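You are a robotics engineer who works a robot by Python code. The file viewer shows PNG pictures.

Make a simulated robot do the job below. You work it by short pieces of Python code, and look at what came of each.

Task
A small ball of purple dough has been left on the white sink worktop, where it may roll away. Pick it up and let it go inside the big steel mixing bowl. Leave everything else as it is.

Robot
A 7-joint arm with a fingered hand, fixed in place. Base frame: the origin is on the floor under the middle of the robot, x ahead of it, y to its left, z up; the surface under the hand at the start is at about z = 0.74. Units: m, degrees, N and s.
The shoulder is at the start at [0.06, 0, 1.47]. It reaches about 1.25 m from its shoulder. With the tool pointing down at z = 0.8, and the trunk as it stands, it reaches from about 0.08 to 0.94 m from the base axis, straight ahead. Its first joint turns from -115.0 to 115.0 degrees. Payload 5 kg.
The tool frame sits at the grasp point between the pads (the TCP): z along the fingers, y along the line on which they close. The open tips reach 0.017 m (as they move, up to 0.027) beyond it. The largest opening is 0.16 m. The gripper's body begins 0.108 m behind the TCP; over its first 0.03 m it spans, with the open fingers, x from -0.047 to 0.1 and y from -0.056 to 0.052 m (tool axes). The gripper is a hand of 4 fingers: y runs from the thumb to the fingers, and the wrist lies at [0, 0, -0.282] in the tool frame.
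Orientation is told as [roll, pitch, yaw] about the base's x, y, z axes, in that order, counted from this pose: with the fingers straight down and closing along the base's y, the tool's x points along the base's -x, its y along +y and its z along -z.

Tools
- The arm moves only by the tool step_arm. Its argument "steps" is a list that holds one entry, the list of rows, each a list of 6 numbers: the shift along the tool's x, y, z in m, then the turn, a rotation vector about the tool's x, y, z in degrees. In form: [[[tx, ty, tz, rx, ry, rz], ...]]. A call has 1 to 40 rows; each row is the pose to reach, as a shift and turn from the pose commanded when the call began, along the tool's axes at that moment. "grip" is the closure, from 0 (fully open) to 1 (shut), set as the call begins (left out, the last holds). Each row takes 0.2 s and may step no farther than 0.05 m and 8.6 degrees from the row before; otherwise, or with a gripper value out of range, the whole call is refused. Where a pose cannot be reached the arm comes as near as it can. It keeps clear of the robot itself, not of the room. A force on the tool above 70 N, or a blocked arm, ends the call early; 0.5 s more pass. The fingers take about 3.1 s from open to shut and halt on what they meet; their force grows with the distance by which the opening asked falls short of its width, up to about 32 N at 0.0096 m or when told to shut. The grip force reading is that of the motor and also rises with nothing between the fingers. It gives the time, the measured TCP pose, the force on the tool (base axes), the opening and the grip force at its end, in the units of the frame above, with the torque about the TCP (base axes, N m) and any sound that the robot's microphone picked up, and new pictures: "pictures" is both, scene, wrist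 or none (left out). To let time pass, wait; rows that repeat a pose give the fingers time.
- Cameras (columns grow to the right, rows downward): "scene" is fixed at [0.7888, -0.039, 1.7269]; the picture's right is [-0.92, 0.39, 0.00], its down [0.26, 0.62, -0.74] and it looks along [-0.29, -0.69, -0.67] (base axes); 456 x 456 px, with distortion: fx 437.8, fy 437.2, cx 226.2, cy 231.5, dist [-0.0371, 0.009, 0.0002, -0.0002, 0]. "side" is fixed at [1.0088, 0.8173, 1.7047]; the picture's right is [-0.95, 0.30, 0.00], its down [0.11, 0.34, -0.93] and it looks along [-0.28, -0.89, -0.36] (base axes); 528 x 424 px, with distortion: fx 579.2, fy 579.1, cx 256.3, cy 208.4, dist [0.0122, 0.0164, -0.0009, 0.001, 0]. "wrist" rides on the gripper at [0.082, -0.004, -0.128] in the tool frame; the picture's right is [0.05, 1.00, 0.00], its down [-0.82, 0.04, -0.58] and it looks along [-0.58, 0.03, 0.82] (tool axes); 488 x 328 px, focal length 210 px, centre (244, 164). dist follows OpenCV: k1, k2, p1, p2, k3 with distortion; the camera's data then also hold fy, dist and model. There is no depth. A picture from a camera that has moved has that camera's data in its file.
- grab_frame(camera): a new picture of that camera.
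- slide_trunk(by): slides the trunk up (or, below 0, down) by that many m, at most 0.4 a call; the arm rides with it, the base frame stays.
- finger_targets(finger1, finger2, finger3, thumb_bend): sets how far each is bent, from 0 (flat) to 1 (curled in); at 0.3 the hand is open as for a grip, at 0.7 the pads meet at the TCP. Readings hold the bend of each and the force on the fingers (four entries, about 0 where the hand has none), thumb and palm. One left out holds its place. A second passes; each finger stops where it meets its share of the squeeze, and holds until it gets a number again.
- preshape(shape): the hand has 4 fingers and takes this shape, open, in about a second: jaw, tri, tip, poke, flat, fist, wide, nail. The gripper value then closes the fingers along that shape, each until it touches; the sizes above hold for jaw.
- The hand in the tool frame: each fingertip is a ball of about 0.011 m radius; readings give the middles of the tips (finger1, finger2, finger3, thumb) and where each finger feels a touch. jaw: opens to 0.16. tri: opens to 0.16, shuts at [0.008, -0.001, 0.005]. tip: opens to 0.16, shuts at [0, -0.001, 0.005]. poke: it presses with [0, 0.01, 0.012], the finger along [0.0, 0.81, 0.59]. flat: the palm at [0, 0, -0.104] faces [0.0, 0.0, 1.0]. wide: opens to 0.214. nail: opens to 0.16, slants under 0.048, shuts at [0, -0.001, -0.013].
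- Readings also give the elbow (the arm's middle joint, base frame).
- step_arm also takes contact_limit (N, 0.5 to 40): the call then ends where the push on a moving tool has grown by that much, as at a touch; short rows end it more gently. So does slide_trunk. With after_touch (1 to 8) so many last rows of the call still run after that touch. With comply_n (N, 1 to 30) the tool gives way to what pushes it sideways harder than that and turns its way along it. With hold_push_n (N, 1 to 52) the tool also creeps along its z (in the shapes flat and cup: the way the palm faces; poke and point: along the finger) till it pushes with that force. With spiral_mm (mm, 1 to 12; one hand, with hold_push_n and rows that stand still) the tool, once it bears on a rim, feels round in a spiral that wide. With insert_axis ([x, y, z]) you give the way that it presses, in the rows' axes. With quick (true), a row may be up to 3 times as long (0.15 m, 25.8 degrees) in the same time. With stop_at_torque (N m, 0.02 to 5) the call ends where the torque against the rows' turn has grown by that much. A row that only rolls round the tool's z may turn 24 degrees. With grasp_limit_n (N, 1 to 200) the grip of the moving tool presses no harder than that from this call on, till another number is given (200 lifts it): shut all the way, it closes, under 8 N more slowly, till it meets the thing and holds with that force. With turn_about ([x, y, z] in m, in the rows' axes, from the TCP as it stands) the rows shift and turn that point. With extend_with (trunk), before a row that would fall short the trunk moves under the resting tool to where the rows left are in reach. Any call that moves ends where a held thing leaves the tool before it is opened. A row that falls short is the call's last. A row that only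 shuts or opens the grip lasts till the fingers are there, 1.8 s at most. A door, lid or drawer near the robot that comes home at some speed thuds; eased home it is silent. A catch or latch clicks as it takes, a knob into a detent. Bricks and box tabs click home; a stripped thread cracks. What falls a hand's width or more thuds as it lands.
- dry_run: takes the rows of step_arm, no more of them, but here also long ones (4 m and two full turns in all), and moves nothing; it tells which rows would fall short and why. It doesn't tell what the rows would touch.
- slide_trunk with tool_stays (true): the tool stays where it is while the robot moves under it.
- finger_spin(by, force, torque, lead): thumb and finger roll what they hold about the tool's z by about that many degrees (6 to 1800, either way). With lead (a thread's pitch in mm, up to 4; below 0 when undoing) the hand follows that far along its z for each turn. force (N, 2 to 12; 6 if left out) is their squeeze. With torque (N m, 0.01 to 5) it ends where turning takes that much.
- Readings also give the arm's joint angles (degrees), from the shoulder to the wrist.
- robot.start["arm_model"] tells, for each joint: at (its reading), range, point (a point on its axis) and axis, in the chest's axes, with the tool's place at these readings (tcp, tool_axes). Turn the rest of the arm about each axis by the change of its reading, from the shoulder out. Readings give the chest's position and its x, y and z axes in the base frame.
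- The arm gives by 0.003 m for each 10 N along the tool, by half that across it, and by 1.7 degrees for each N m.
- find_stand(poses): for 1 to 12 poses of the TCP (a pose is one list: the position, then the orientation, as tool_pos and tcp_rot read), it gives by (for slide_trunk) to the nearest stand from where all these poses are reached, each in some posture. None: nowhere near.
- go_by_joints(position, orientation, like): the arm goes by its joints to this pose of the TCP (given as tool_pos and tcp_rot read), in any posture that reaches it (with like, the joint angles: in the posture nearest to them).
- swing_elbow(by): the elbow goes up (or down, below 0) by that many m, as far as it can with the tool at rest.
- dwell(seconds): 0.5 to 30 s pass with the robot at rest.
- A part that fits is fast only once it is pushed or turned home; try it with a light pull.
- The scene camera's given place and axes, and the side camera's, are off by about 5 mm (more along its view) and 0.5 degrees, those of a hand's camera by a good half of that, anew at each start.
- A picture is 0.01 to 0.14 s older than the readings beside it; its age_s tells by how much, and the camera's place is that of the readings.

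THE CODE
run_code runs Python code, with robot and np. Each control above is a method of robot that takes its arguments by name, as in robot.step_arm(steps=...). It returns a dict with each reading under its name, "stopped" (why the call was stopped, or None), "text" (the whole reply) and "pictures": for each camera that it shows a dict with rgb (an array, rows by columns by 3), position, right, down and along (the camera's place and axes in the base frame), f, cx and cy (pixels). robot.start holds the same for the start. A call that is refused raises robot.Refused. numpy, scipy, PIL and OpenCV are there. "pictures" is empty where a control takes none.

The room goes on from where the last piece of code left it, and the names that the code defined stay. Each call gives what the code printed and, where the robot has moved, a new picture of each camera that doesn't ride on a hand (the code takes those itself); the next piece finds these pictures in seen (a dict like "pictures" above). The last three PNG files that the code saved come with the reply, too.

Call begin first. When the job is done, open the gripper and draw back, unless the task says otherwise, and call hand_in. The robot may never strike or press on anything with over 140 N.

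Request:
begin()

```text
The code runs in /workdir/runs/start0.
time_s: 0.0
tool_pos: [0.165, -0.6445, 1.3174]
tcp_rot: [-0.1, 0.1, 0.0]
force: [0.4, 0.1, -0.3]
ft_torque: [0.0, 0.0, 0.01]
grip_width: 0.1598
finger_force: 0.1
shape: jaw
bend: [0.3, 0.3, 0.3, 0.3]
finger forces: [0.0, 0.1, 0.0, 0.0, 0.1, 0.0]
fingertips: [[0.0299, 0.0908, 0.0068], [0.0002, 0.0903, 0.0079], [-0.0305, 0.09, 0.0072], [0.0003, -0.0917, 0.0042]]
joint angles: [96.5, 31.4, 20.6, 102.9, -14.3, 48.2, -159.1]
elbow: [0.0411, -0.2957, 1.875]
trunk travel left (down, up): [-0.825, 0.165]
chest position: [0.0008, -0.0001, 1.4688]
chest axes: [[1.0, -0.0002, 0.0], [0.0002, 1.0, 0.0002], [0.0, -0.0002, 1.0]]
at 0 s; pictures: scene, side
```

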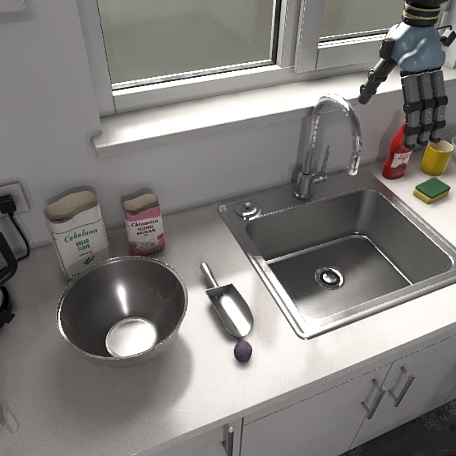

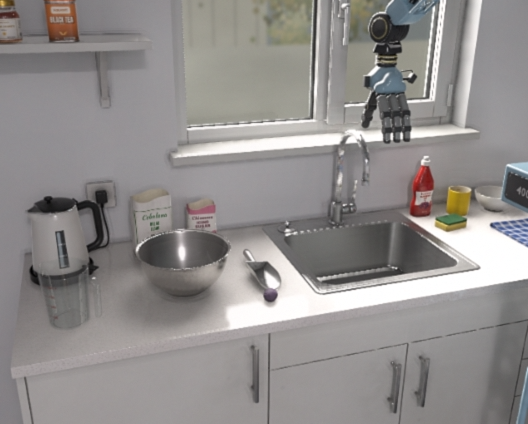

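```python
import numpy as np, cv2
from PIL import Image
S=robot.start
print({k:(v if k!='pictures' else None) for k,v in S.items() if k not in('text',)})
P=S['pictures']
for k,p in P.items():
    print(k,{a:b for a,b in p.items() if a!='rgb'})
def crop(p,box,sc,name):
    im=Image.fromarray(np.asarray(p['rgb']).astype(np.uint8)).crop(box)
    im=im.resize((im.width*sc,im.height*sc),Image.BICUBIC); im.save(name)
crop(P['scene'],(40,230,300,400),4,'a.png')
crop(P['side'],(120,200,330,330),5,'b.png')
w=robot.grab_frame(camera='wrist')
print(w.keys())
pw=w['pictures']['wrist']
print({a:b for a,b in pw.items() if a!='rgb'})
crop(pw,(0,0,488,328),2,'c.png')
```

```text
{'stopped': None, 'time_s': 0.0, 'tool_pos': [0.165, -0.6445, 1.3174], 'tcp_rot': [-0.1, 0.1, 0.0], 'force': [0.4, 0.1, -0.3], 'ft_torque': [0.0, 0.0, 0.01], 'grip_width': 0.1598, 'finger_force': 0.1, 'shape': 'jaw', 'bend': [0.3, 0.3, 0.3, 0.3], 'finger forces': [0.0, 0.1, 0.0, 0.0, 0.1, 0.0], 'fingertips': [[0.0299, 0.0908, 0.0068], [0.0002, 0.0903, 0.0079], [-0.0305, 0.09, 0.0072], [0.0003, -0.0917, 0.0042]], 'joint angles': [96.5, 31.4, 20.6, 102.9, -14.3, 48.2, -159.1], 'elbow': [0.0411, -0.2957, 1.875], 'trunk travel left (down, up)': [-0.825, 0.165], 'chest position': [0.0008, -0.0001, 1.4688], 'chest axes': [[1.0, -0.0002, 0.0], [0.0002, 1.0, 0.0002], [0.0, -0.0002, 1.0]], 'pictures': None, 'arm_model': {'at': [96.49, 31.44, 20.62, 102.9, -14.28, 48.21, -159.07], 'range': [[-112.0, 112.0], [-18.0, 155.0], [-147.0, 147.0], [2.0, 147.0], [-164.0, 164.0], [-115.0, 115.0], [-172.0, 172.0]], 'point': [[0.06, 0.0003, -0.0999], [0.06, 0.0003, 0.0001], [0.0512, -0.0773, 0.1279], [0.0418, -0.2944, 0.4049], [0.0811, -0.427, 0.3379], [0.1645, -0.6452, 0.1292], [0.1645, -0.6453, 0.0592]], 'axis': [[0.0, -0.0002, -1.0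], [0.9936, -0.1131, 0.0], [-0.059, -0.5182, 0.8532], [0.9639, 0.1928, 0.1837], [0.2663, -0.6966, -0.6662], [0.934, 0.3573, -0.0003], [-0.0002, -0.0003, -1.0]], 'slides': [False, False, False, False, False, False, False], 'tcp': [0.1645, -0.6453, -0.1526], 'tool_axes': [[-1.0, -0.0001, 0.0002], [-0.0001, 1.0, -0.0003], [-0.0002, -0.0003, -1.0]]}}
scene {'position': array([ 0.7888, -0.039 ,  1.7269]), 'right': array([-0.922 ,  0.3871,  0.    ]), 'down': array([ 0.2589,  0.6167, -0.7434]), 'along': array([-0.2877, -0.6854, -0.6689]), 'f': 437.8, 'cx': 226.2, 'cy': 231.5, 'fy': 437.2, 'dist': array([-0.0371,  0.009 ,  0.0002, -0.0002,  0.    ]), 'model': 'radial', 'age_s': 0.104}
wrist {'position': array([ 0.0827, -0.6508,  1.4461]), 'right': array([-4.940e-02,  9.988e-01, -4.000e-04]), 'down': array([0.8152, 0.0406, 0.5777]), 'along': array([ 0.577 ,  0.0282, -0.8163]), 'f': 210.4, 'cx': 244.0, 'cy': 164.0, 'age_s': 0.1}
side {'position': array([1.0088, 0.8173, 1.7047]), 'right': array([-0.9528,  0.3036,  0.    ]), 'down': array([ 0.1093,  0.343 , -0.933 ]), 'along': array([-0.2833, -0.8889, -0.36  ]), 'f': 579.2, 'cx': 256.3, 'cy': 208.4, 'fy': 579.1, 'dist': array([ 0.0122,  0.0164, -0.0009,  0.001 ,  0.    ]), 'model': 'radial', 'age_s': 0.114}
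dict_keys(['stopped', 'text', 'taken', 'pictures'])
{'position': array([ 0.0827, -0.6508,  1.4461]), 'right': array([-4.940e-02,  9.988e-01, -4.000e-04]), 'down': array([0.8152, 0.0406, 0.5777]), 'along': array([ 0.577 ,  0.0282, -0.8163]), 'f': 210.4, 'cx': 244.0, 'cy': 164.0, 'age_s': 0.1}
at 0 s; pictures: a.png, b.png, c.png
```

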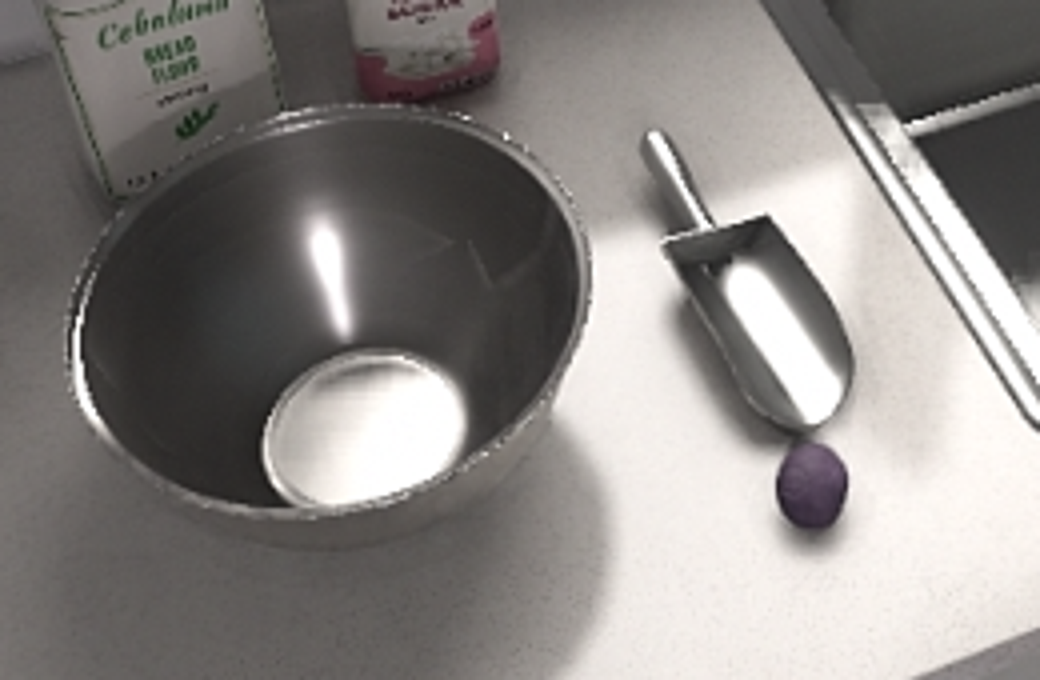

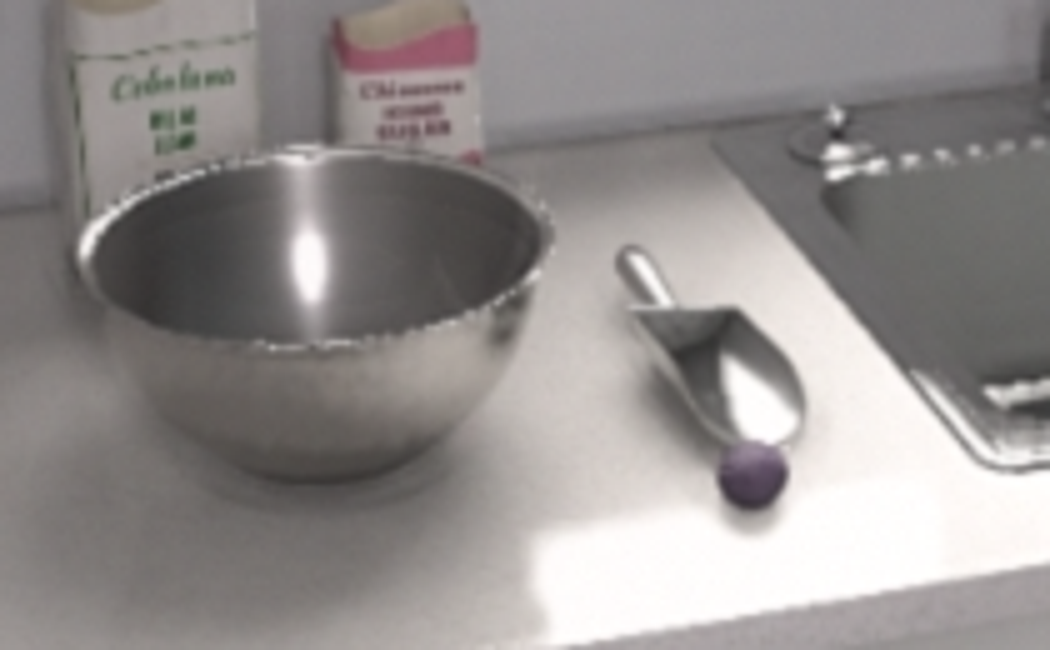

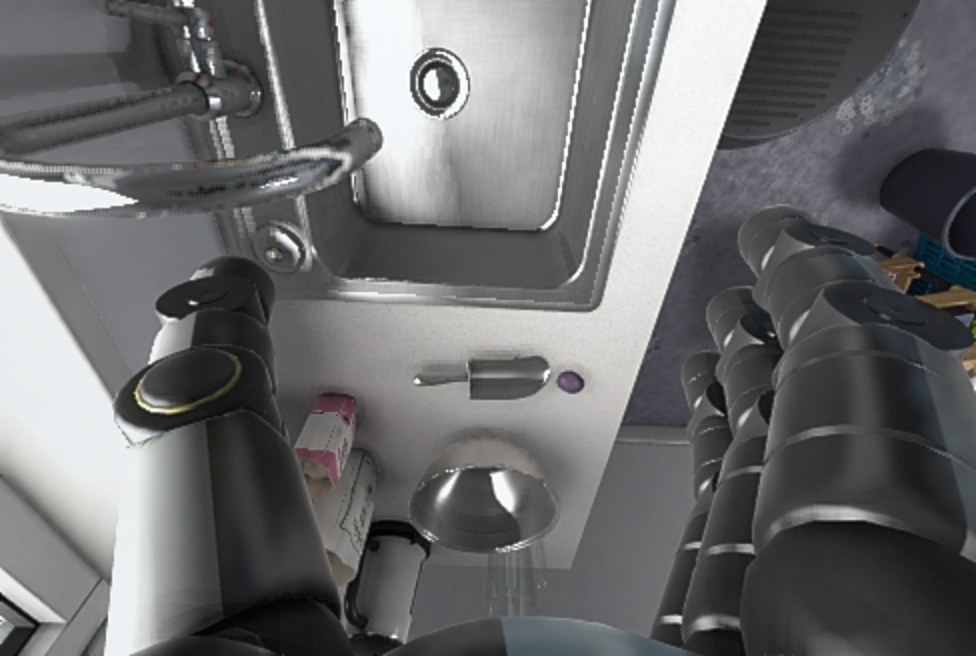

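```python
def ray(p,u,v):
    fy=p.get('fy',p['f'])
    K=np.array([[p['f'],0,p['cx']],[0,fy,p['cy']],[0,0,1.]])
    d=np.array(p.get('dist',np.zeros(5)),float)
    x,y=cv2.undistortPoints(np.array([[[u,v]]],float),K,d)[0,0]
    r=np.array(p['right'])*x+np.array(p['down'])*y+np.array(p['along'])
    return np.array(p['position'],float), r/np.linalg.norm(r)
def proj(p,X):
    fy=p.get('fy',p['f'])
    K=np.array([[p['f'],0,p['cx']],[0,fy,p['cy']],[0,0,1.]])
    d=np.array(p.get('dist',np.zeros(5)),float)
    R=np.array([p['right'],p['down'],p['along']])
    Xc=(np.atleast_2d(X)-p['position'])@R.T
    return cv2.projectPoints(Xc,np.zeros(3),np.zeros(3),K,d)[0][:,0]
def tri(rays):
    A=np.zeros((3,3));b=np.zeros(3)
    for o,d in rays:
        M=np.eye(3)-np.outer(d,d);A+=M;b+=M@o
    X=np.linalg.solve(A,b)
    return X,[np.linalg.norm(np.cross(X-o,d)) for o,d in rays]
def onz(r,z):
    o,d=r;return o+d*(z-o[2])/d[2]
def uc(box,sc,x,y): return (box[0]+(x+.5)/sc-.5, box[1]+(y+.5)/sc-.5)
rs=ray(P['scene'],*uc((40,230),4,812,486)); rd=ray(P['side'],*uc((120,200),5,753,475)); rw=ray(pw,*uc((0,0),2,570,382))
print(tri([rs,rd,rw]),tri([rs,rd]),tri([rs,rw]),tri([rd,rw]),sep='\n')
B=tri([rs,rd,rw])[0]
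print('diam',72/4/437.8*np.linalg.norm(B-P['scene']['position']),86/4/437.8*np.linalg.norm(B-P['scene']['position']),70/5/579*np.linalg.norm(B-P['side']['position']))
print('handle end',tri([ray(P['scene'],*uc((40,230),4,652,138)),ray(P['side'],*uc((120,200),5,630,255)),ray(pw,*uc((0,0),2,418,380))]))
print('scoop tip',tri([ray(P['scene'],*uc((40,230),4,812,430)),ray(pw,*uc((0,0),2,551,377))]))
print('sink corner',tri([ray(P['scene'],303,337),ray(P['side'],321,294),ray(pw,*uc((0,0),2,597,309))]))
# bowl rim
from scipy.optimize import least_squares
pts={'scene':[uc((40,230),4,*q) for q in [(70,350),(130,208),(250,125),(380,104),(520,148),(590,270),(550,400),(450,480),(310,515),(160,482)]],
'side':[uc((120,200),5,*q) for q in [(79,255),(160,182),(320,147),(480,170),(551,232),(480,305),(310,347),(160,325)]],
'w':[uc((0,0),2,*q) for q in [(409,505),(483,465),(558,510),(483,551),(430,478),(540,537)]]}
cams={'scene':P['scene'],'side':P['side'],'w':pw}
def res(q):
    o=[]
    for k in pts:
        for u,v in pts[k]:
            X=onz(ray(cams[k],u,v),q[2]); o.append(np.hypot(*(X[:2]-q[:2]))-q[3])
    return o
r=least_squares(res,[0.8,-0.6,0.95,0.12]);print(r.x,np.round(r.fun,3))
```

```text
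(array([ 0.55502297, -0.49401396,  0.92233229]), [np.float64(0.007033637066029042), np.float64(0.0054040613582535535), np.float64(0.0029787317967475404)])
(array([ 0.54957676, -0.50889224,  0.90819673]), [np.float64(0.0034625421847696283), np.float64(0.003462542184769541)])
(array([ 0.55601882, -0.49509674,  0.92613083]), [np.float64(0.004421988948688115), np.float64(0.004421988948688153)])
(array([ 0.55446336, -0.4897658 ,  0.9212317 ]), [np.float64(0.002069849122738443), np.float64(0.002069849122738583)])
diam 0.03919973537816029 0.0468219061461359 0.03851743753125098
handle end (array([ 0.54920344, -0.74568769,  0.94010455]), [np.float64(0.00845984436852812), np.float64(0.0052232350225515116), np.float64(0.0038314822637645833)])
scoop tip (array([ 0.54325685, -0.52735722,  0.9281012 ]), [np.float64(0.00251929554819655), np.float64(0.0025192955481966955)])
sink corner (array([ 0.41473463, -0.47629014,  0.91238368]), [np.float64(0.011183693341358828), np.float64(0.008495094221830205), np.float64(0.0048985393396084416)])
[ 0.76427454 -0.62782842  1.03245452  0.12941175] [ 0.     0.005  0.011  0.009  0.004 -0.002 -0.002 -0.004 -0.007 -0.006
 -0.004 -0.011 -0.007 -0.005  0.003  0.003  0.008 -0.001 -0.002 -0.002
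  0.002  0.006 -0.003  0.006]
at 0 s; pictures: none, as the robot has not moved
```

```python
from scipy.spatial.transform import Rotation as Rot
R0=np.diag([-1.,1,-1])
def Rm(rpy): return Rot.from_euler('xyz',rpy,degrees=True).as_matrix()@R0
cur={'p':np.array(S['tool_pos']),'R':Rm(S['tcp_rot'])}
def rows_to(p,rpy,step=0.03,astep=6,hold=0,frm=None):
    c=frm or cur
    R=Rm(rpy); d=c['R'].T@(np.array(p)-c['p']); rv=Rot.from_matrix(c['R'].T@R).as_rotvec(degrees=True)
    n=int(max(1,np.ceil(np.linalg.norm(d)/step),np.ceil(np.linalg.norm(rv)/astep)))
    rows=[list(map(float,np.r_[d*i/n,rv*i/n])) for i in range(1,n+1)]
    return rows+[rows[-1]]*hold
def show(r):
    for k in ['stopped','time_s','tool_pos','tcp_rot','force','grip_width','finger_force','finger forces','fingertips','joint angles','elbow']:
        print(k,':',r.get(k))
def sync(r):
    cur['p']=np.array(r['tool_pos']);cur['R']=Rm(r['tcp_rot'])
def go(p,rpy,step=0.03,astep=6,hold=0,**kw):
    r=robot.step_arm(steps=[rows_to(p,rpy,step,astep,hold)],**kw)
    if r['stopped'] or np.linalg.norm(np.array(r['tool_pos'])-p)>0.004: sync(r); print('NOTE',r['text'])
    else: cur['p']=np.array(p,float);cur['R']=Rm(rpy)
    return r
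print('tap top',tri([ray(P['scene'],331,96),ray(P['side'],351,131)]))
print('spout',tri([ray(P['scene'],353,173),ray(P['side'],366,183),ray(pw,184,68)]))
for yaw in (90,75,60,-90):
    print(yaw,robot.find_stand(poses=[[0.554,-0.495,0.92,0,0,yaw],[0.554,-0.495,1.15,0,0,yaw],[0.764,-0.628,1.15,0,0,yaw],[0.764,-0.628,0.96,0,0,yaw]])['text'])
    a=rows_to([0.2,-0.45,1.33],[0,0,0],1,200)+rows_to([0.554,-0.45,1.25],[0,0,yaw],1,200)+rows_to([0.554,-0.495,0.92],[0,0,yaw],1,200)+rows_to([0.554,-0.495,1.15],[0,0,yaw],1,200)+rows_to([0.764,-0.628,1.15],[0,0,yaw],1,200)+rows_to([0.764,-0.628,0.96],[0,0,yaw],1,200)
    print(robot.dry_run(steps=[a])['text'])
```

```text
tap top (array([ 0.12563509, -0.91442201,  1.24137341]), [np.float64(0.004642666582171329), np.float64(0.004642666582171289)])
spout (array([ 0.15151732, -0.73775373,  1.1174033 ]), [np.float64(0.005887574380670613), np.float64(0.0030555128218954907), np.float64(0.003641266221805755)])
90 by: None
would fall short: row 3, 4, 5, 6 (row 3: joint 7 at its end (1 is at the shoulder); short by 0.07 m and 0.0 degrees; the last pose is in reach with the trunk moved by -0.05 m; with extend_with the robot looks for a place from which the rows are in reach)
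fingertips at the last pose, as now bent (base frame): [[0.674, -0.658, 0.954], [0.674, -0.628, 0.954], [0.674, -0.598, 0.954], [0.856, -0.628, 0.957]]
75 by: None
would fall short: row 5, 6 (row 5: joint 7 at its end (1 is at the shoulder); short by 0.099 m and 0.0 degrees; the last pose is in reach with the trunk moved by -0.05 m; with extend_with the robot looks for a place from which the rows are in reach)
fingertips at the last pose, as now bent (base frame): [[0.669, -0.634, 0.954], [0.677, -0.605, 0.954], [0.685, -0.576, 0.954], [0.853, -0.652, 0.957]]
60 by: None
would fall short: row 5, 6 (row 5: joint 7 at its end (1 is at the shoulder); short by 0.006 m and 0.0 degrees; the last pose is in reach with the trunk moved by -0.05 m; with extend_with the robot looks for a place from which the rows are in reach)
fingertips at the last pose, as now bent (base frame): [[0.671, -0.609, 0.954], [0.686, -0.583, 0.954], [0.701, -0.557, 0.954], [0.844, -0.674, 0.957]]
-90 by: None
would fall short: row 6 (row 6: the arm is stretched; short by 0.012 m and 0.0 degrees; the last pose is in reach with the trunk moved by -0.05 m; with extend_with the robot looks for a place from which the rows are in reach)
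fingertips at the last pose, as now bent (base frame): [[0.854, -0.598, 0.954], [0.854, -0.628, 0.954], [0.854, -0.658, 0.954], [0.672, -0.628, 0.957]]
at 0 s; pictures: scene, side
```

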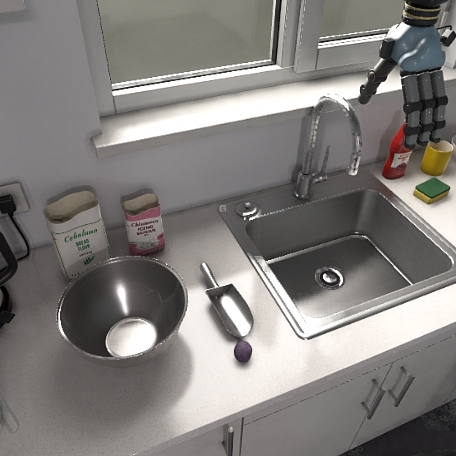

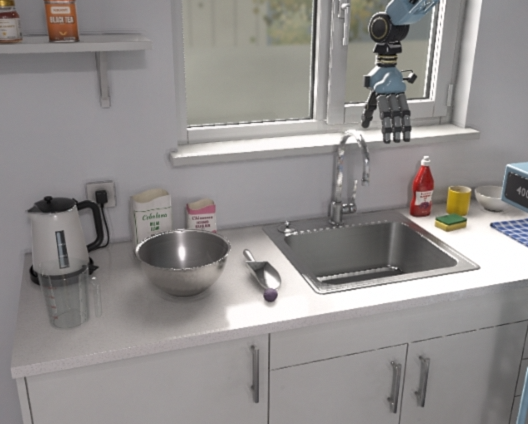

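```python
r=go([0.22,-0.48,1.33],[0,0,0])
r=go([0.53,-0.47,1.25],[0,0,-75])
r=robot.slide_trunk(by=-0.1); show(r); sync(r)
r=robot.preshape(shape='tri'); show(r)
def wr(name='w.png',sc=2):
    p=robot.grab_frame(camera='wrist')['pictures']['wrist']; crop(p,(0,0,488,328),sc,name); return p
w1=wr()
```

```text
stopped : None
time_s : 6.5
tool_pos : [0.5292, -0.4723, 1.1513]
tcp_rot : [0.3, 0.3, -74.9]
force : [-0.6, -0.1, 0.6]
grip_width : 0.1598
finger_force : 0.1
finger forces : [0.0, 0.1, 0.0, 0.0, 0.1, 0.0]
fingertips : [[0.0302, 0.0903, 0.0056], [-0.0005, 0.0894, 0.0059], [-0.0297, 0.0901, 0.0062], [0.0003, -0.0917, 0.0042]]
joint angles : [49.6, 36.0, 5.6, 102.5, -4.4, 41.8, -56.8]
elbow : [0.2759, -0.2447, 1.7501]
stopped : None
time_s : 7.4
tool_pos : [0.5295, -0.4722, 1.1511]
tcp_rot : [0.3, 0.3, -74.9]
force : [-1.0, -0.4, 0.1]
grip_width : 0.1598
finger_force : 0.1
finger forces : [0.1, 0.2, 0.0, 0.0, 0.0, 0.0]
fingertips : [[0.0302, 0.0903, 0.0056], [-0.0005, 0.0894, 0.0059], [-0.0301, 0.1223, -0.0113], [0.0003, -0.0935, 0.0037]]
joint angles : [49.5, 36.1, 5.6, 102.5, -4.4, 41.8, -56.8]
elbow : [0.2759, -0.2447, 1.7501]
at 7 s; pictures: scene, side, w.png
```

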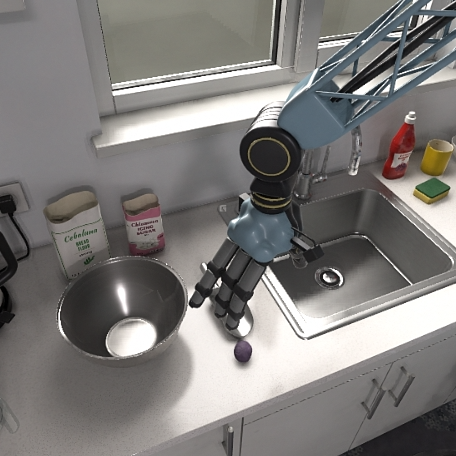

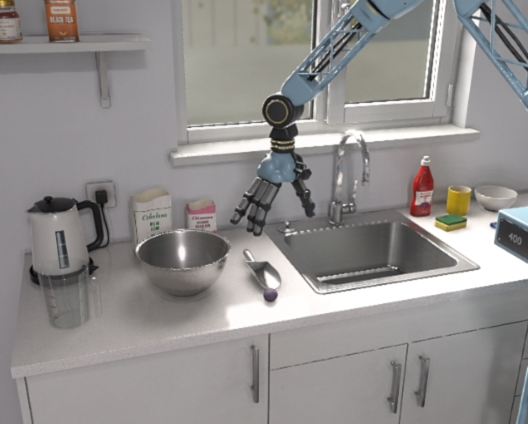

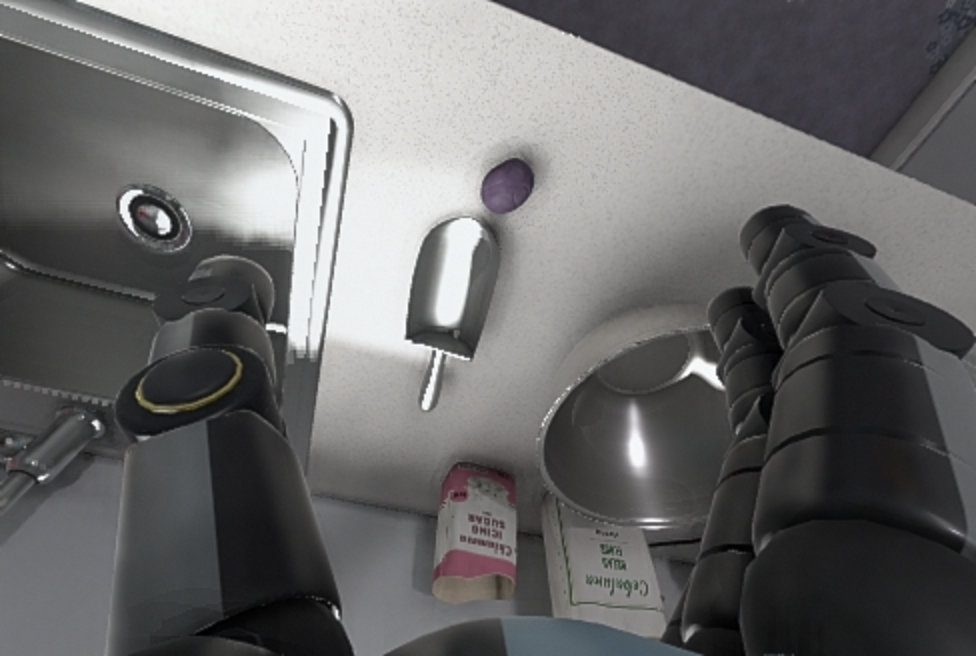

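```python
for g in (0.3,0.5,0.65,0.78,0.9,0.45):
    r=robot.step_arm(steps=[[[0]*6]*3],grip=g); print(g,r['grip_width'],r['fingertips'],r['bend'])
def ballpx(p,guess):
    im=np.asarray(p['rgb']).astype(np.float32)
    up=cv2.resize(im,None,fx=4,fy=4,interpolation=cv2.INTER_CUBIC)
    s=((up[...,0]+up[...,2])/2-up[...,1])/(up.mean(2)+10)
    m=(cv2.GaussianBlur(s,(0,0),2)>0.10).astype(np.uint8)
    n,l,st,ce=cv2.connectedComponentsWithStats(m)
    g=proj(p,guess)[0]*4
    c=[i for i in range(1,n) if st[i,4]>300]
    i=min(c,key=lambda i:np.linalg.norm(ce[i]-g))
    cnt=max(cv2.findContours((l==i).astype(np.uint8),cv2.RETR_EXTERNAL,cv2.CHAIN_APPROX_NONE)[0],key=len)
    e=cv2.fitEllipse(cnt)
    return ((e[0][0]+.5)/4-.5,(e[0][1]+.5)/4-.5),(e[1][0]/4,e[1][1]/4,e[2]),(cnt[:,0]+.5)/4-.5
views=[w1]
for i,p in enumerate(([0.49,-0.46,1.05],[0.58,-0.42,1.07],[0.555,-0.495,1.07])):
    r=go(p,[0,0,-75],hold=2); views.append(wr('w%d.png'%i))
rays=[]
for v in views:
    c,e,_=ballpx(v,B); print(c,e); rays.append(ray(v,*c))
print(tri(rays)); print(tri(rays+[rw]))
```

```text
0.3 0.1119 [[0.0298, 0.0658, 0.006], [-0.0001, 0.066, 0.0055], [-0.0301, 0.1223, -0.0113], [0.0001, -0.0681, 0.0053]] [0.42, 0.42, 0.03, 0.42]
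0.5 0.0791 [[0.0302, 0.0502, 0.0064], [-0.0004, 0.0506, 0.0055], [-0.0302, 0.1248, -0.0152], [-0.0004, -0.053, 0.0036]] [0.5, 0.5, 0.01, 0.5]
0.65 0.0566 [[0.0298, 0.0377, 0.0061], [0.0002, 0.0379, 0.006], [-0.03, 0.1202, -0.0098], [0.0002, -0.0407, 0.0042]] [0.56, 0.56, 0.05, 0.56]
0.78 0.0359 [[0.0295, 0.0284, 0.0059], [0.001, 0.0276, 0.0056], [-0.0302, 0.1251, -0.0143], [-0.0002, -0.0286, 0.0042]] [0.61, 0.61, 0.01, 0.61]
0.9 0.0166 [[0.03, 0.0183, 0.0056], [0.0002, 0.018, 0.006], [-0.0302, 0.1251, -0.0143], [0.0, -0.0192, 0.0042]] [0.66, 0.66, 0.01, 0.66]
0.45 0.0873 [[0.0306, 0.0542, 0.0068], [0.0004, 0.0542, 0.0074], [-0.0302, 0.1251, -0.0143], [0.0007, -0.0562, 0.0051]] [0.48, 0.48, 0.01, 0.48]
NOTE time_s: 22.0
tool_pos: [0.578, -0.4193, 1.0653]
tcp_rot: [0.0, -0.2, -75.0]
force: [0.1, 0.0, 0.2]
mean force: [-0.07, 0.06, 0.35]
ft_torque: [0.02, 0.0, -0.02]
grip_width: 0.0874
finger_force: 0.1
shape: tri
bend: [0.48, 0.48, 0.01, 0.48]
finger forces: [0.0, 0.0, 0.1, 0.0, 0.1, 0.1]
fingertips: [[0.0306, 0.0542, 0.0068], [0.0004, 0.0542, 0.0074], [-0.0302, 0.1251, -0.0143], [0.0, -0.0567, 0.0033]]
joint angles: [41.8, 43.1, 3.9, 102.9, -5.1, 34.1, -49.8]
elbow: [0.3405, -0.2452, 1.7065]
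joints allow a turn about the tool's z of: [270.0, -170.0]
trunk travel left (down, up): [-0.725, 0.265]
chest position: [-0.0011, -0.0004, 1.3695]
chest axes: [[1.0, -0.0001, 0.0001], [0.0001, 1.0, 0.0004], [-0.0001, -0.0004, 1.0]]
(253.25465393066406, 92.75743865966797) (21.921419143676758, 28.979406356811523, 42.64336395263672)
(281.3658752441406, 134.01112365722656) (26.467960357666016, 36.531036376953125, 52.563472747802734)
(210.99281311035156, 134.22459411621094) (25.204755783081055, 31.605728149414062, 47.980892181396484)
(242.58079528808594, 86.51324462890625) (29.42379379272461, 38.019065856933594, 40.84202194213867)
(array([ 0.55145117, -0.48859856,  0.92948162]), [np.float64(0.0013606113087374799), np.float64(0.0009520136712571167), np.float64(0.000812949263167791), np.float64(0.0012906998394459285)])
(array([ 0.55217506, -0.4904633 ,  0.92546825]), [np.float64(0.0009922800639342807), np.float64(0.0012251456228142296), np.float64(0.0013544563650836955), np.float64(0.001816728326808367), np.float64(0.001593652542860506)])
at 23 s; pictures: scene, side, w0.png, w1.png, w2.png
```

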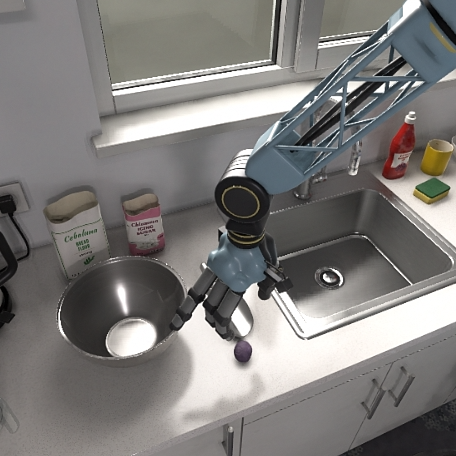

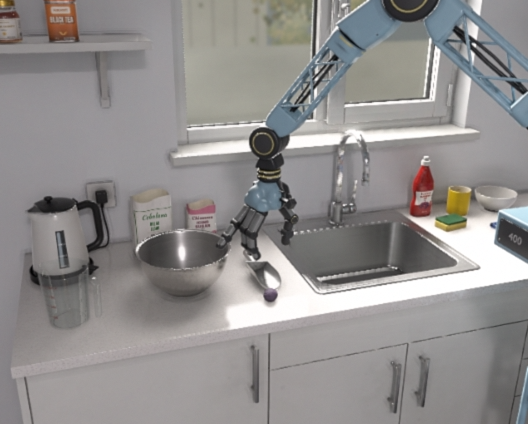

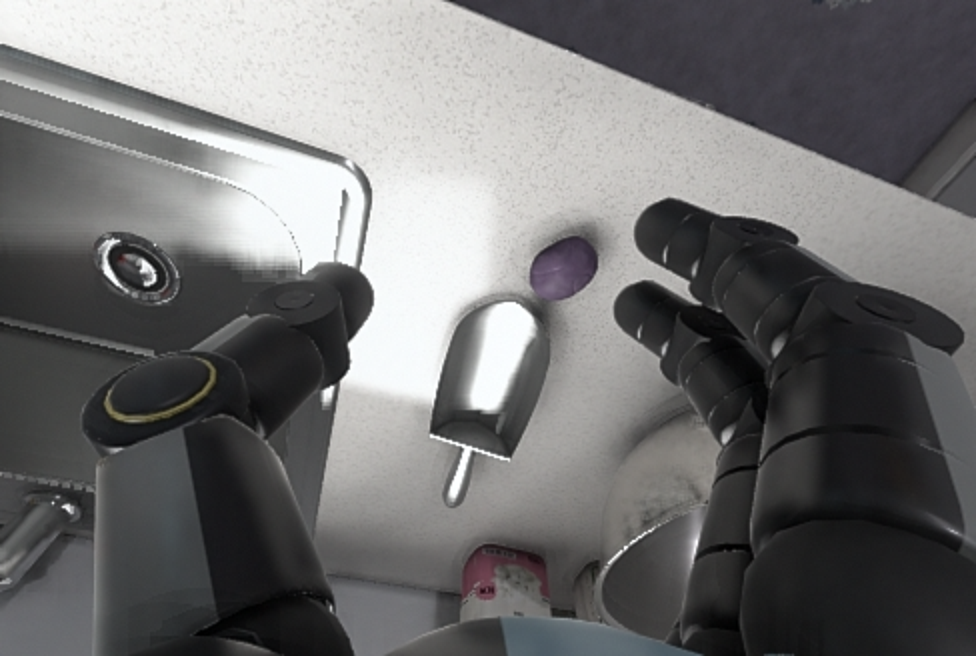

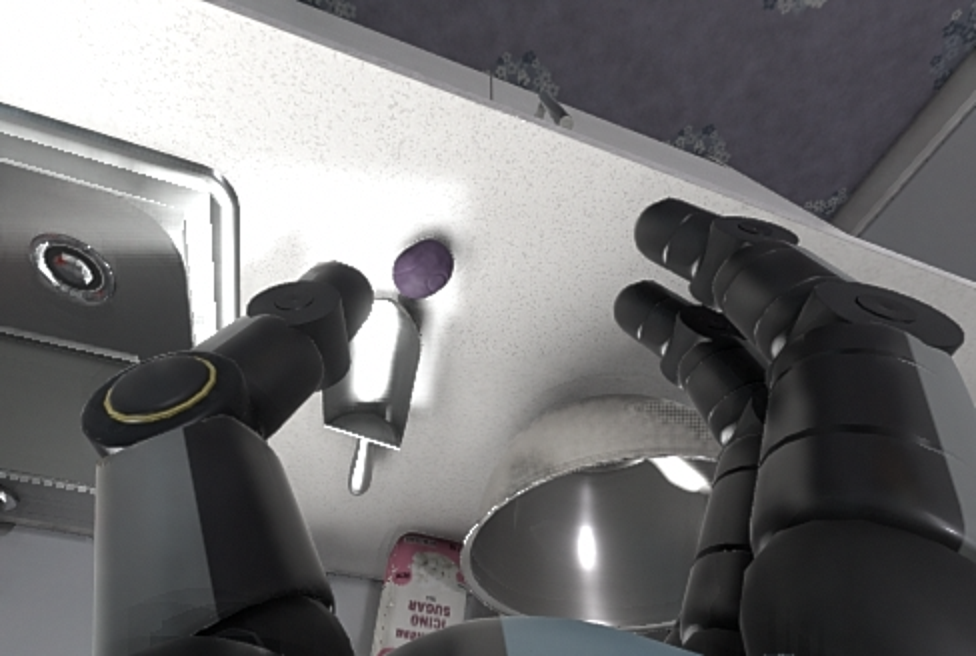

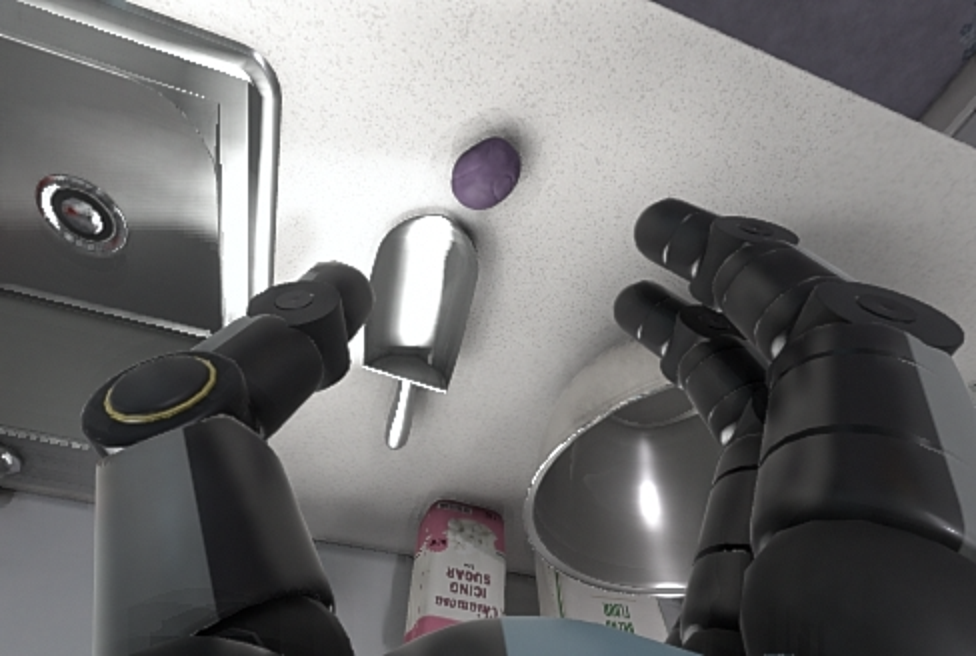

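```python
B=np.array([0.552,-0.490,0.926])
allv=views
cont=[ballpx(v,B)[2][::6] for v in allv]
RR=[[ray(v,*q) for q in c] for v,c in zip(allv,cont)]
def res(q):
    c=q[:3];M=np.diag(1/q[3:6])@Rot.from_euler('z',q[6],degrees=True).as_matrix().T
    o=[]
    for rr in RR:
        O=(np.array([a for a,b in rr])-c)@M.T; D=np.array([b for a,b in rr])@M.T; D/=np.linalg.norm(D,axis=1)[:,None]
        o+=list((np.linalg.norm(np.cross(O,D),axis=1)-1)*0.02)
    return np.r_[o,(q[5]-0.018)*1.0]
f=least_squares(res,[*B,0.022,0.017,0.017,60],x_scale=[.01]*6+[30]);print(f.x,np.std(f.fun))
U=lambda x,y:uc((0,0),2,x,y)
for n,ps in {'scoopL':[(406,341),(430,434),(324,426),(363,367)],'scoopR':[(471,360),(510,460),(400,449),(446,391)],'scooptip':[(467,216),(511,300),(391,298),(437,213)],'sinkcorner':[(345,103),(362,166),(229,178),(269,64)]}.items():
    print(n,tri([ray(v,*U(*q)) for v,q in zip(views,ps)]))
# worktop height via speckle correlation
def ortho(v,z,x0=0.46,x1=0.66,y0=-0.47,y1=-0.42,s=0.0005):
    X,Y=np.meshgrid(np.arange(x0,x1,s),np.arange(y0,y1,s))
    uv=proj(v,np.c_[X.ravel(),Y.ravel(),np.full(X.size,z)]).astype(np.float32).reshape(*X.shape,2)
    return cv2.remap(np.asarray(v['rgb']).astype(np.uint8),uv[...,0],uv[...,1],cv2.INTER_CUBIC)
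im=np.hstack([ortho(v,0.922,0.47,0.63,-0.58,-0.42,0.0005)[::-1] for v in views]);Image.fromarray(im).save('o.png')
for yaw in (60,):
    a=rows_to([0.53,-0.47,1.15],[0,0,-75],1,200)+rows_to([0.53,-0.47,1.15],[0,0,0],1,200)+rows_to([0.552,-0.49,1.1],[0,0,yaw],1,200)+rows_to([0.552,-0.49,0.92],[0,0,yaw],1,200)+rows_to([0.552,-0.49,1.12],[0,0,yaw],1,200)+rows_to([0.764,-0.628,1.12],[0,0,30],1,200)+rows_to([0.764,-0.628,0.94],[0,0,30],1,200)
    print(robot.dry_run(steps=[a])['text'])
```

```text
[ 5.51672976e-01 -4.89699977e-01  9.27774974e-01  2.35071826e-02
  1.76885331e-02  1.70047793e-02  6.16311495e+01] 0.0007796060235347845
scoopL (array([ 0.5039064 , -0.66120318,  0.9410042 ]), [np.float64(0.0013225420133620908), np.float64(0.0016277607445922971), np.float64(0.0012878914560194863), np.float64(0.0009027450261681146)])
scoopR (array([ 0.57185937, -0.65372755,  0.95499498]), [np.float64(0.0021871189064655338), np.float64(0.0008950089341334299), np.float64(0.0008353928244484958), np.float64(0.0017176154457572525)])
scooptip (array([ 0.53041673, -0.52960279,  0.91349901]), [np.float64(0.0028117858516767302), np.float64(0.0006043719936509796), np.float64(0.0033382576094960897), np.float64(0.0018785183717243649)])
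sinkcorner (array([ 0.41222401, -0.47377009,  0.90635184]), [np.float64(0.0013733692551832909), np.float64(0.0025190170027035563), np.float64(0.0021330602168317617), np.float64(0.0006045782177223893)])
every row is in reach
fingertips at the last pose, as now bent (base frame): [[0.712, -0.598, 0.937], [0.738, -0.583, 0.937], [0.729, -0.506, 0.959], [0.794, -0.679, 0.94]]
at 23 s; pictures: scene, side, o.png
```

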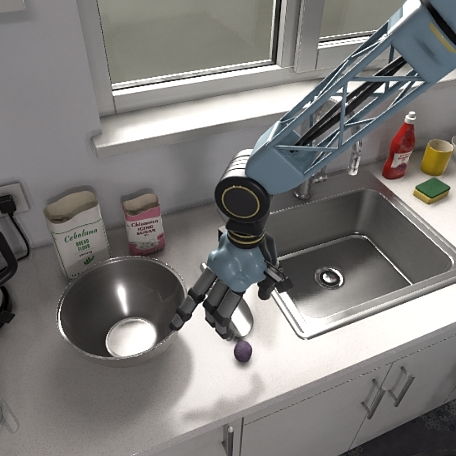

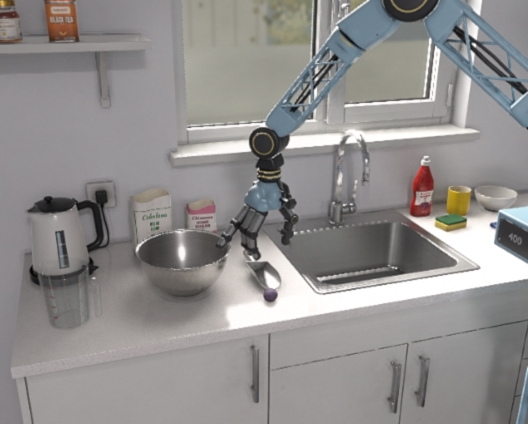

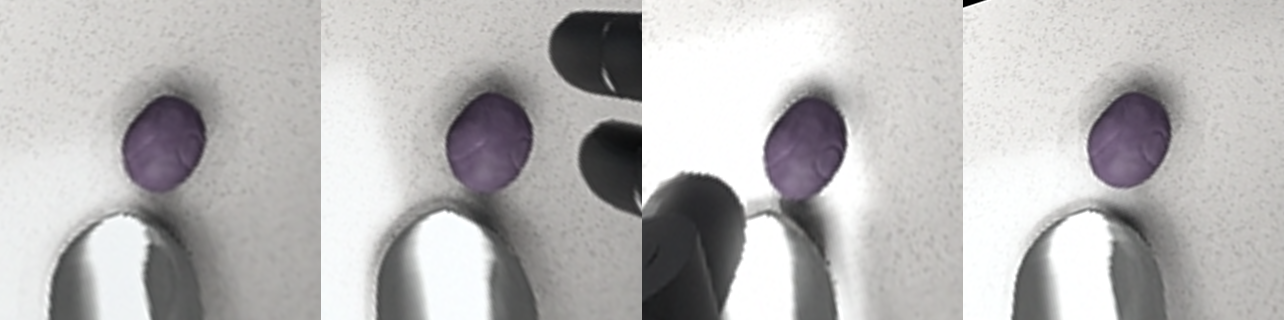

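```python
r=go([0.53,-0.47,1.15],[0,0,-75])
r=go([0.53,-0.47,1.15],[0,0,0])
r=go([0.5557,-0.4827,1.12],[0,0,60],hold=2); show(r)
v5=wr('w0.png')
r=go([0.5557,-0.4827,1.02],[0,0,60],step=0.02,hold=2); show(r)
v6=wr('w1.png')
rays2=[ray(v,*ballpx(v,B)[0]) for v in (v5,v6)]
print([onz(q,0.927) for q in rays2]); print(tri(rays+rays2+[rw]))
```

```text
NOTE time_s: 24.1
tool_pos: [0.5291, -0.4717, 1.1567]
tcp_rot: [0.1, -0.5, -74.7]
force: [0.3, 0.1, -0.1]
ft_torque: [0.02, -0.03, 0.03]
grip_width: 0.0874
finger_force: 0.1
shape: tri
bend: [0.48, 0.48, 0.01, 0.48]
finger forces: [0.0, 0.0, 0.1, 0.0, 0.0, 0.1]
fingertips: [[0.0306, 0.0542, 0.0068], [0.0004, 0.0542, 0.0074], [-0.0302, 0.1251, -0.0143], [0.0, -0.0567, 0.0033]]
joint angles: [48.9, 35.4, 5.1, 102.8, -4.7, 41.6, -56.4]
elbow: [0.2762, -0.242, 1.7525]
joints allow a turn about the tool's z of: [280.0, -160.0]
trunk travel left (down, up): [-0.725, 0.265]
chest position: [0.0005, 0.0009, 1.3689]
chest axes: [[1.0, 0.0, -0.0003], [0.0, 1.0, 0.0003], [0.0003, -0.0003, 1.0]]
stopped : None
time_s : 29.6
tool_pos : [0.5578, -0.482, 1.1171]
tcp_rot : [0.6, -0.1, 59.9]
force : [0.5, 0.1, -0.1]
grip_width : 0.0874
finger_force : 0.0
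finger forces : [0.0, 0.0, 0.2, 0.0, 0.1, 0.0]
fingertips : [[0.0306, 0.0542, 0.0068], [0.0004, 0.0542, 0.0074], [-0.0302, 0.1251, -0.0143], [0.0, -0.0567, 0.0033]]
joint angles : [70.6, 47.6, 38.0, 97.8, -37.4, 48.5, -165.5]
elbow : [0.214, -0.3614, 1.6808]
NOTE time_s: 31.2
tool_pos: [0.5583, -0.4823, 1.0159]
tcp_rot: [0.6, -0.1, 59.8]
force: [0.5, -0.2, 0.0]
mean force: [0.37, -0.26, -0.33]
ft_torque: [-0.01, -0.02, -0.03]
grip_width: 0.0874
finger_force: 0.1
shape: tri
bend: [0.48, 0.48, 0.01, 0.48]
finger forces: [0.1, 0.0, 0.0, 0.0, 0.0, 0.0]
fingertips: [[0.0306, 0.0542, 0.0068], [0.0004, 0.0542, 0.0074], [-0.0302, 0.1251, -0.0143], [0.0, -0.0567, 0.0033]]
joint angles: [67.0, 55.1, 32.5, 97.3, -42.2, 41.2, -162.1]
elbow: [0.2488, -0.3865, 1.6247]
joints allow a turn about the tool's z of: [360.0, -20.0]
trunk travel left (down, up): [-0.725, 0.265]
chest position: [-0.001, 0.0004, 1.3705]
chest axes: [[1.0, 0.0, 0.0001], [0.0, 1.0, 0.0], [-0.0001, 0.0, 1.0]]
stopped : None
time_s : 31.2
tool_pos : [0.5583, -0.4823, 1.0159]
tcp_rot : [0.6, -0.1, 59.8]
force : [0.5, -0.2, 0.0]
grip_width : 0.0874
finger_force : 0.1
finger forces : [0.1, 0.0, 0.0, 0.0, 0.0, 0.0]
fingertips : [[0.0306, 0.0542, 0.0068], [0.0004, 0.0542, 0.0074], [-0.0302, 0.1251, -0.0143], [0.0, -0.0567, 0.0033]]
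joint angles : [67.0, 55.1, 32.5, 97.3, -42.2, 41.2, -162.1]
elbow : [0.2488, -0.3865, 1.6247]
[array([ 0.54675628, -0.49230094,  0.927     ]), array([ 0.5448383 , -0.49280611,  0.927     ])]
(array([ 0.55028147, -0.49094035,  0.9253787 ]), [np.float64(0.0009738407869865162), np.float64(0.0028905774387682085), np.float64(0.0013375039444818292), np.float64(0.0032317713648281005), np.float64(0.003523910839836406), np.float64(0.005361656237774042), np.float64(0.0024254577738141952)])
at 31 s; pictures: scene, side, w0.png, w1.png
```

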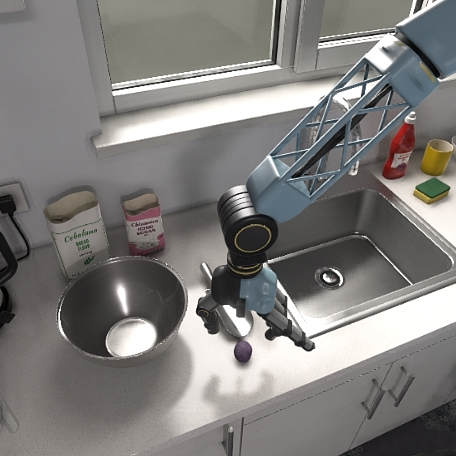

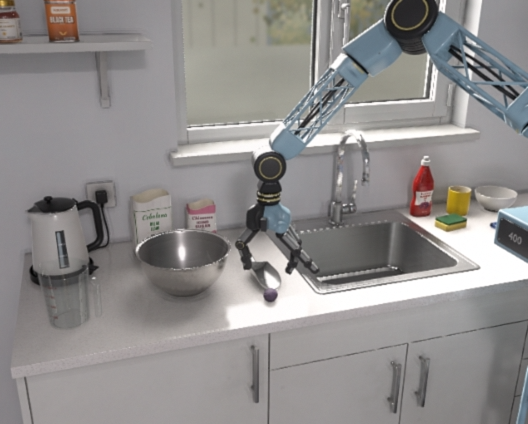

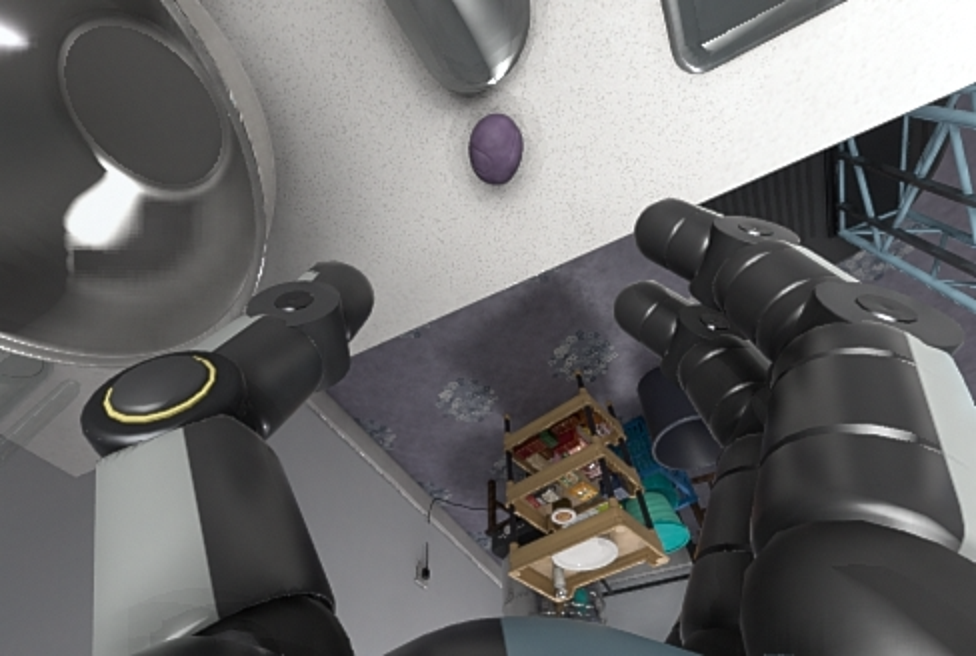

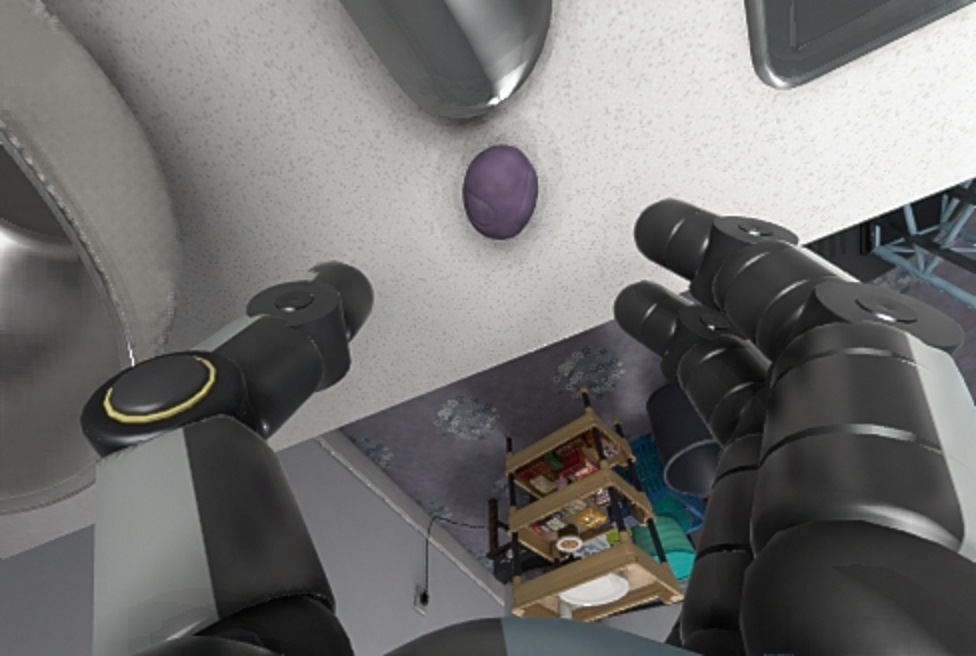

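```python
sync(r)
r=go([0.552,-0.484,0.97],[0,0,60],step=0.015,hold=2); sync(r); print(r['tool_pos'],r['tcp_rot'])
v7=wr('w0.png')
vs=[pw]+views+[v5,v6,v7]
px=[U(570,382)]+[ballpx(v,B)[0] for v in vs[1:]]
def adj(v,q):
    R=np.array([v['right'],v['down'],v['along']]).T
    R2=R@Rot.from_rotvec(q[3:6]).as_matrix()
    w=dict(v);w['position']=v['position']+R@q[:3];w['right'],w['down'],w['along']=R2.T;return w
def res(q):
    o=[(proj(adj(v,q[3:]),q[:3])[0]-p)/0.8 for v,p in zip(vs,px)]
    return np.r_[np.ravel(o),q[3:6]/0.003,q[6:9]/np.radians(0.3)]
f=least_squares(res,[*B,0,0,0,0,0,0]);print(f.x.round(4),f.fun.round(1))
Bq=f.x
print('ball in tool',cur['R'].T@(f.x[:3]-cur['p']), cur['R'].T@(onz(ray(v7,*px[-1]),0.926)-cur['p']))
im=cv2.resize(np.asarray(v7['rgb']).astype(np.uint8),None,fx=2,fy=2,interpolation=cv2.INTER_CUBIC)
for t in r['fingertips']:
    X=cur['p']+cur['R']@np.array(t)
    for vv,col in((v7,(255,0,0)),(adj(v7,f.x[3:]),(0,255,0))):
        u=proj(vv,X)[0]*2+.5; rad=0.011/((X-vv['position'])@vv['along'])*210*2
        cv2.circle(im,(int(u[0]),int(u[1])),int(rad),col,1)
Image.fromarray(im).save('w0.png')
```

```text
[0.5511, -0.4823, 0.971] [0.1, -0.2, 59.7]
[ 0.5498 -0.4923  0.9274 -0.0033  0.0027  0.0018  0.0032  0.0021 -0.0017] [ 0.9 -0.4  0.8 -0.4 -0.5  0.7  0.5 -1.  -0.9  0.8  0.1 -0.7 -1.6  0.4
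  1.   0.3 -1.1  0.9  0.6  0.6  0.4 -0.3]
ball in tool [ 0.00944228 -0.00404703  0.04360773] [ 0.01189335 -0.00193013  0.04495546]
at 33 s; pictures: scene, side, w0.png
```

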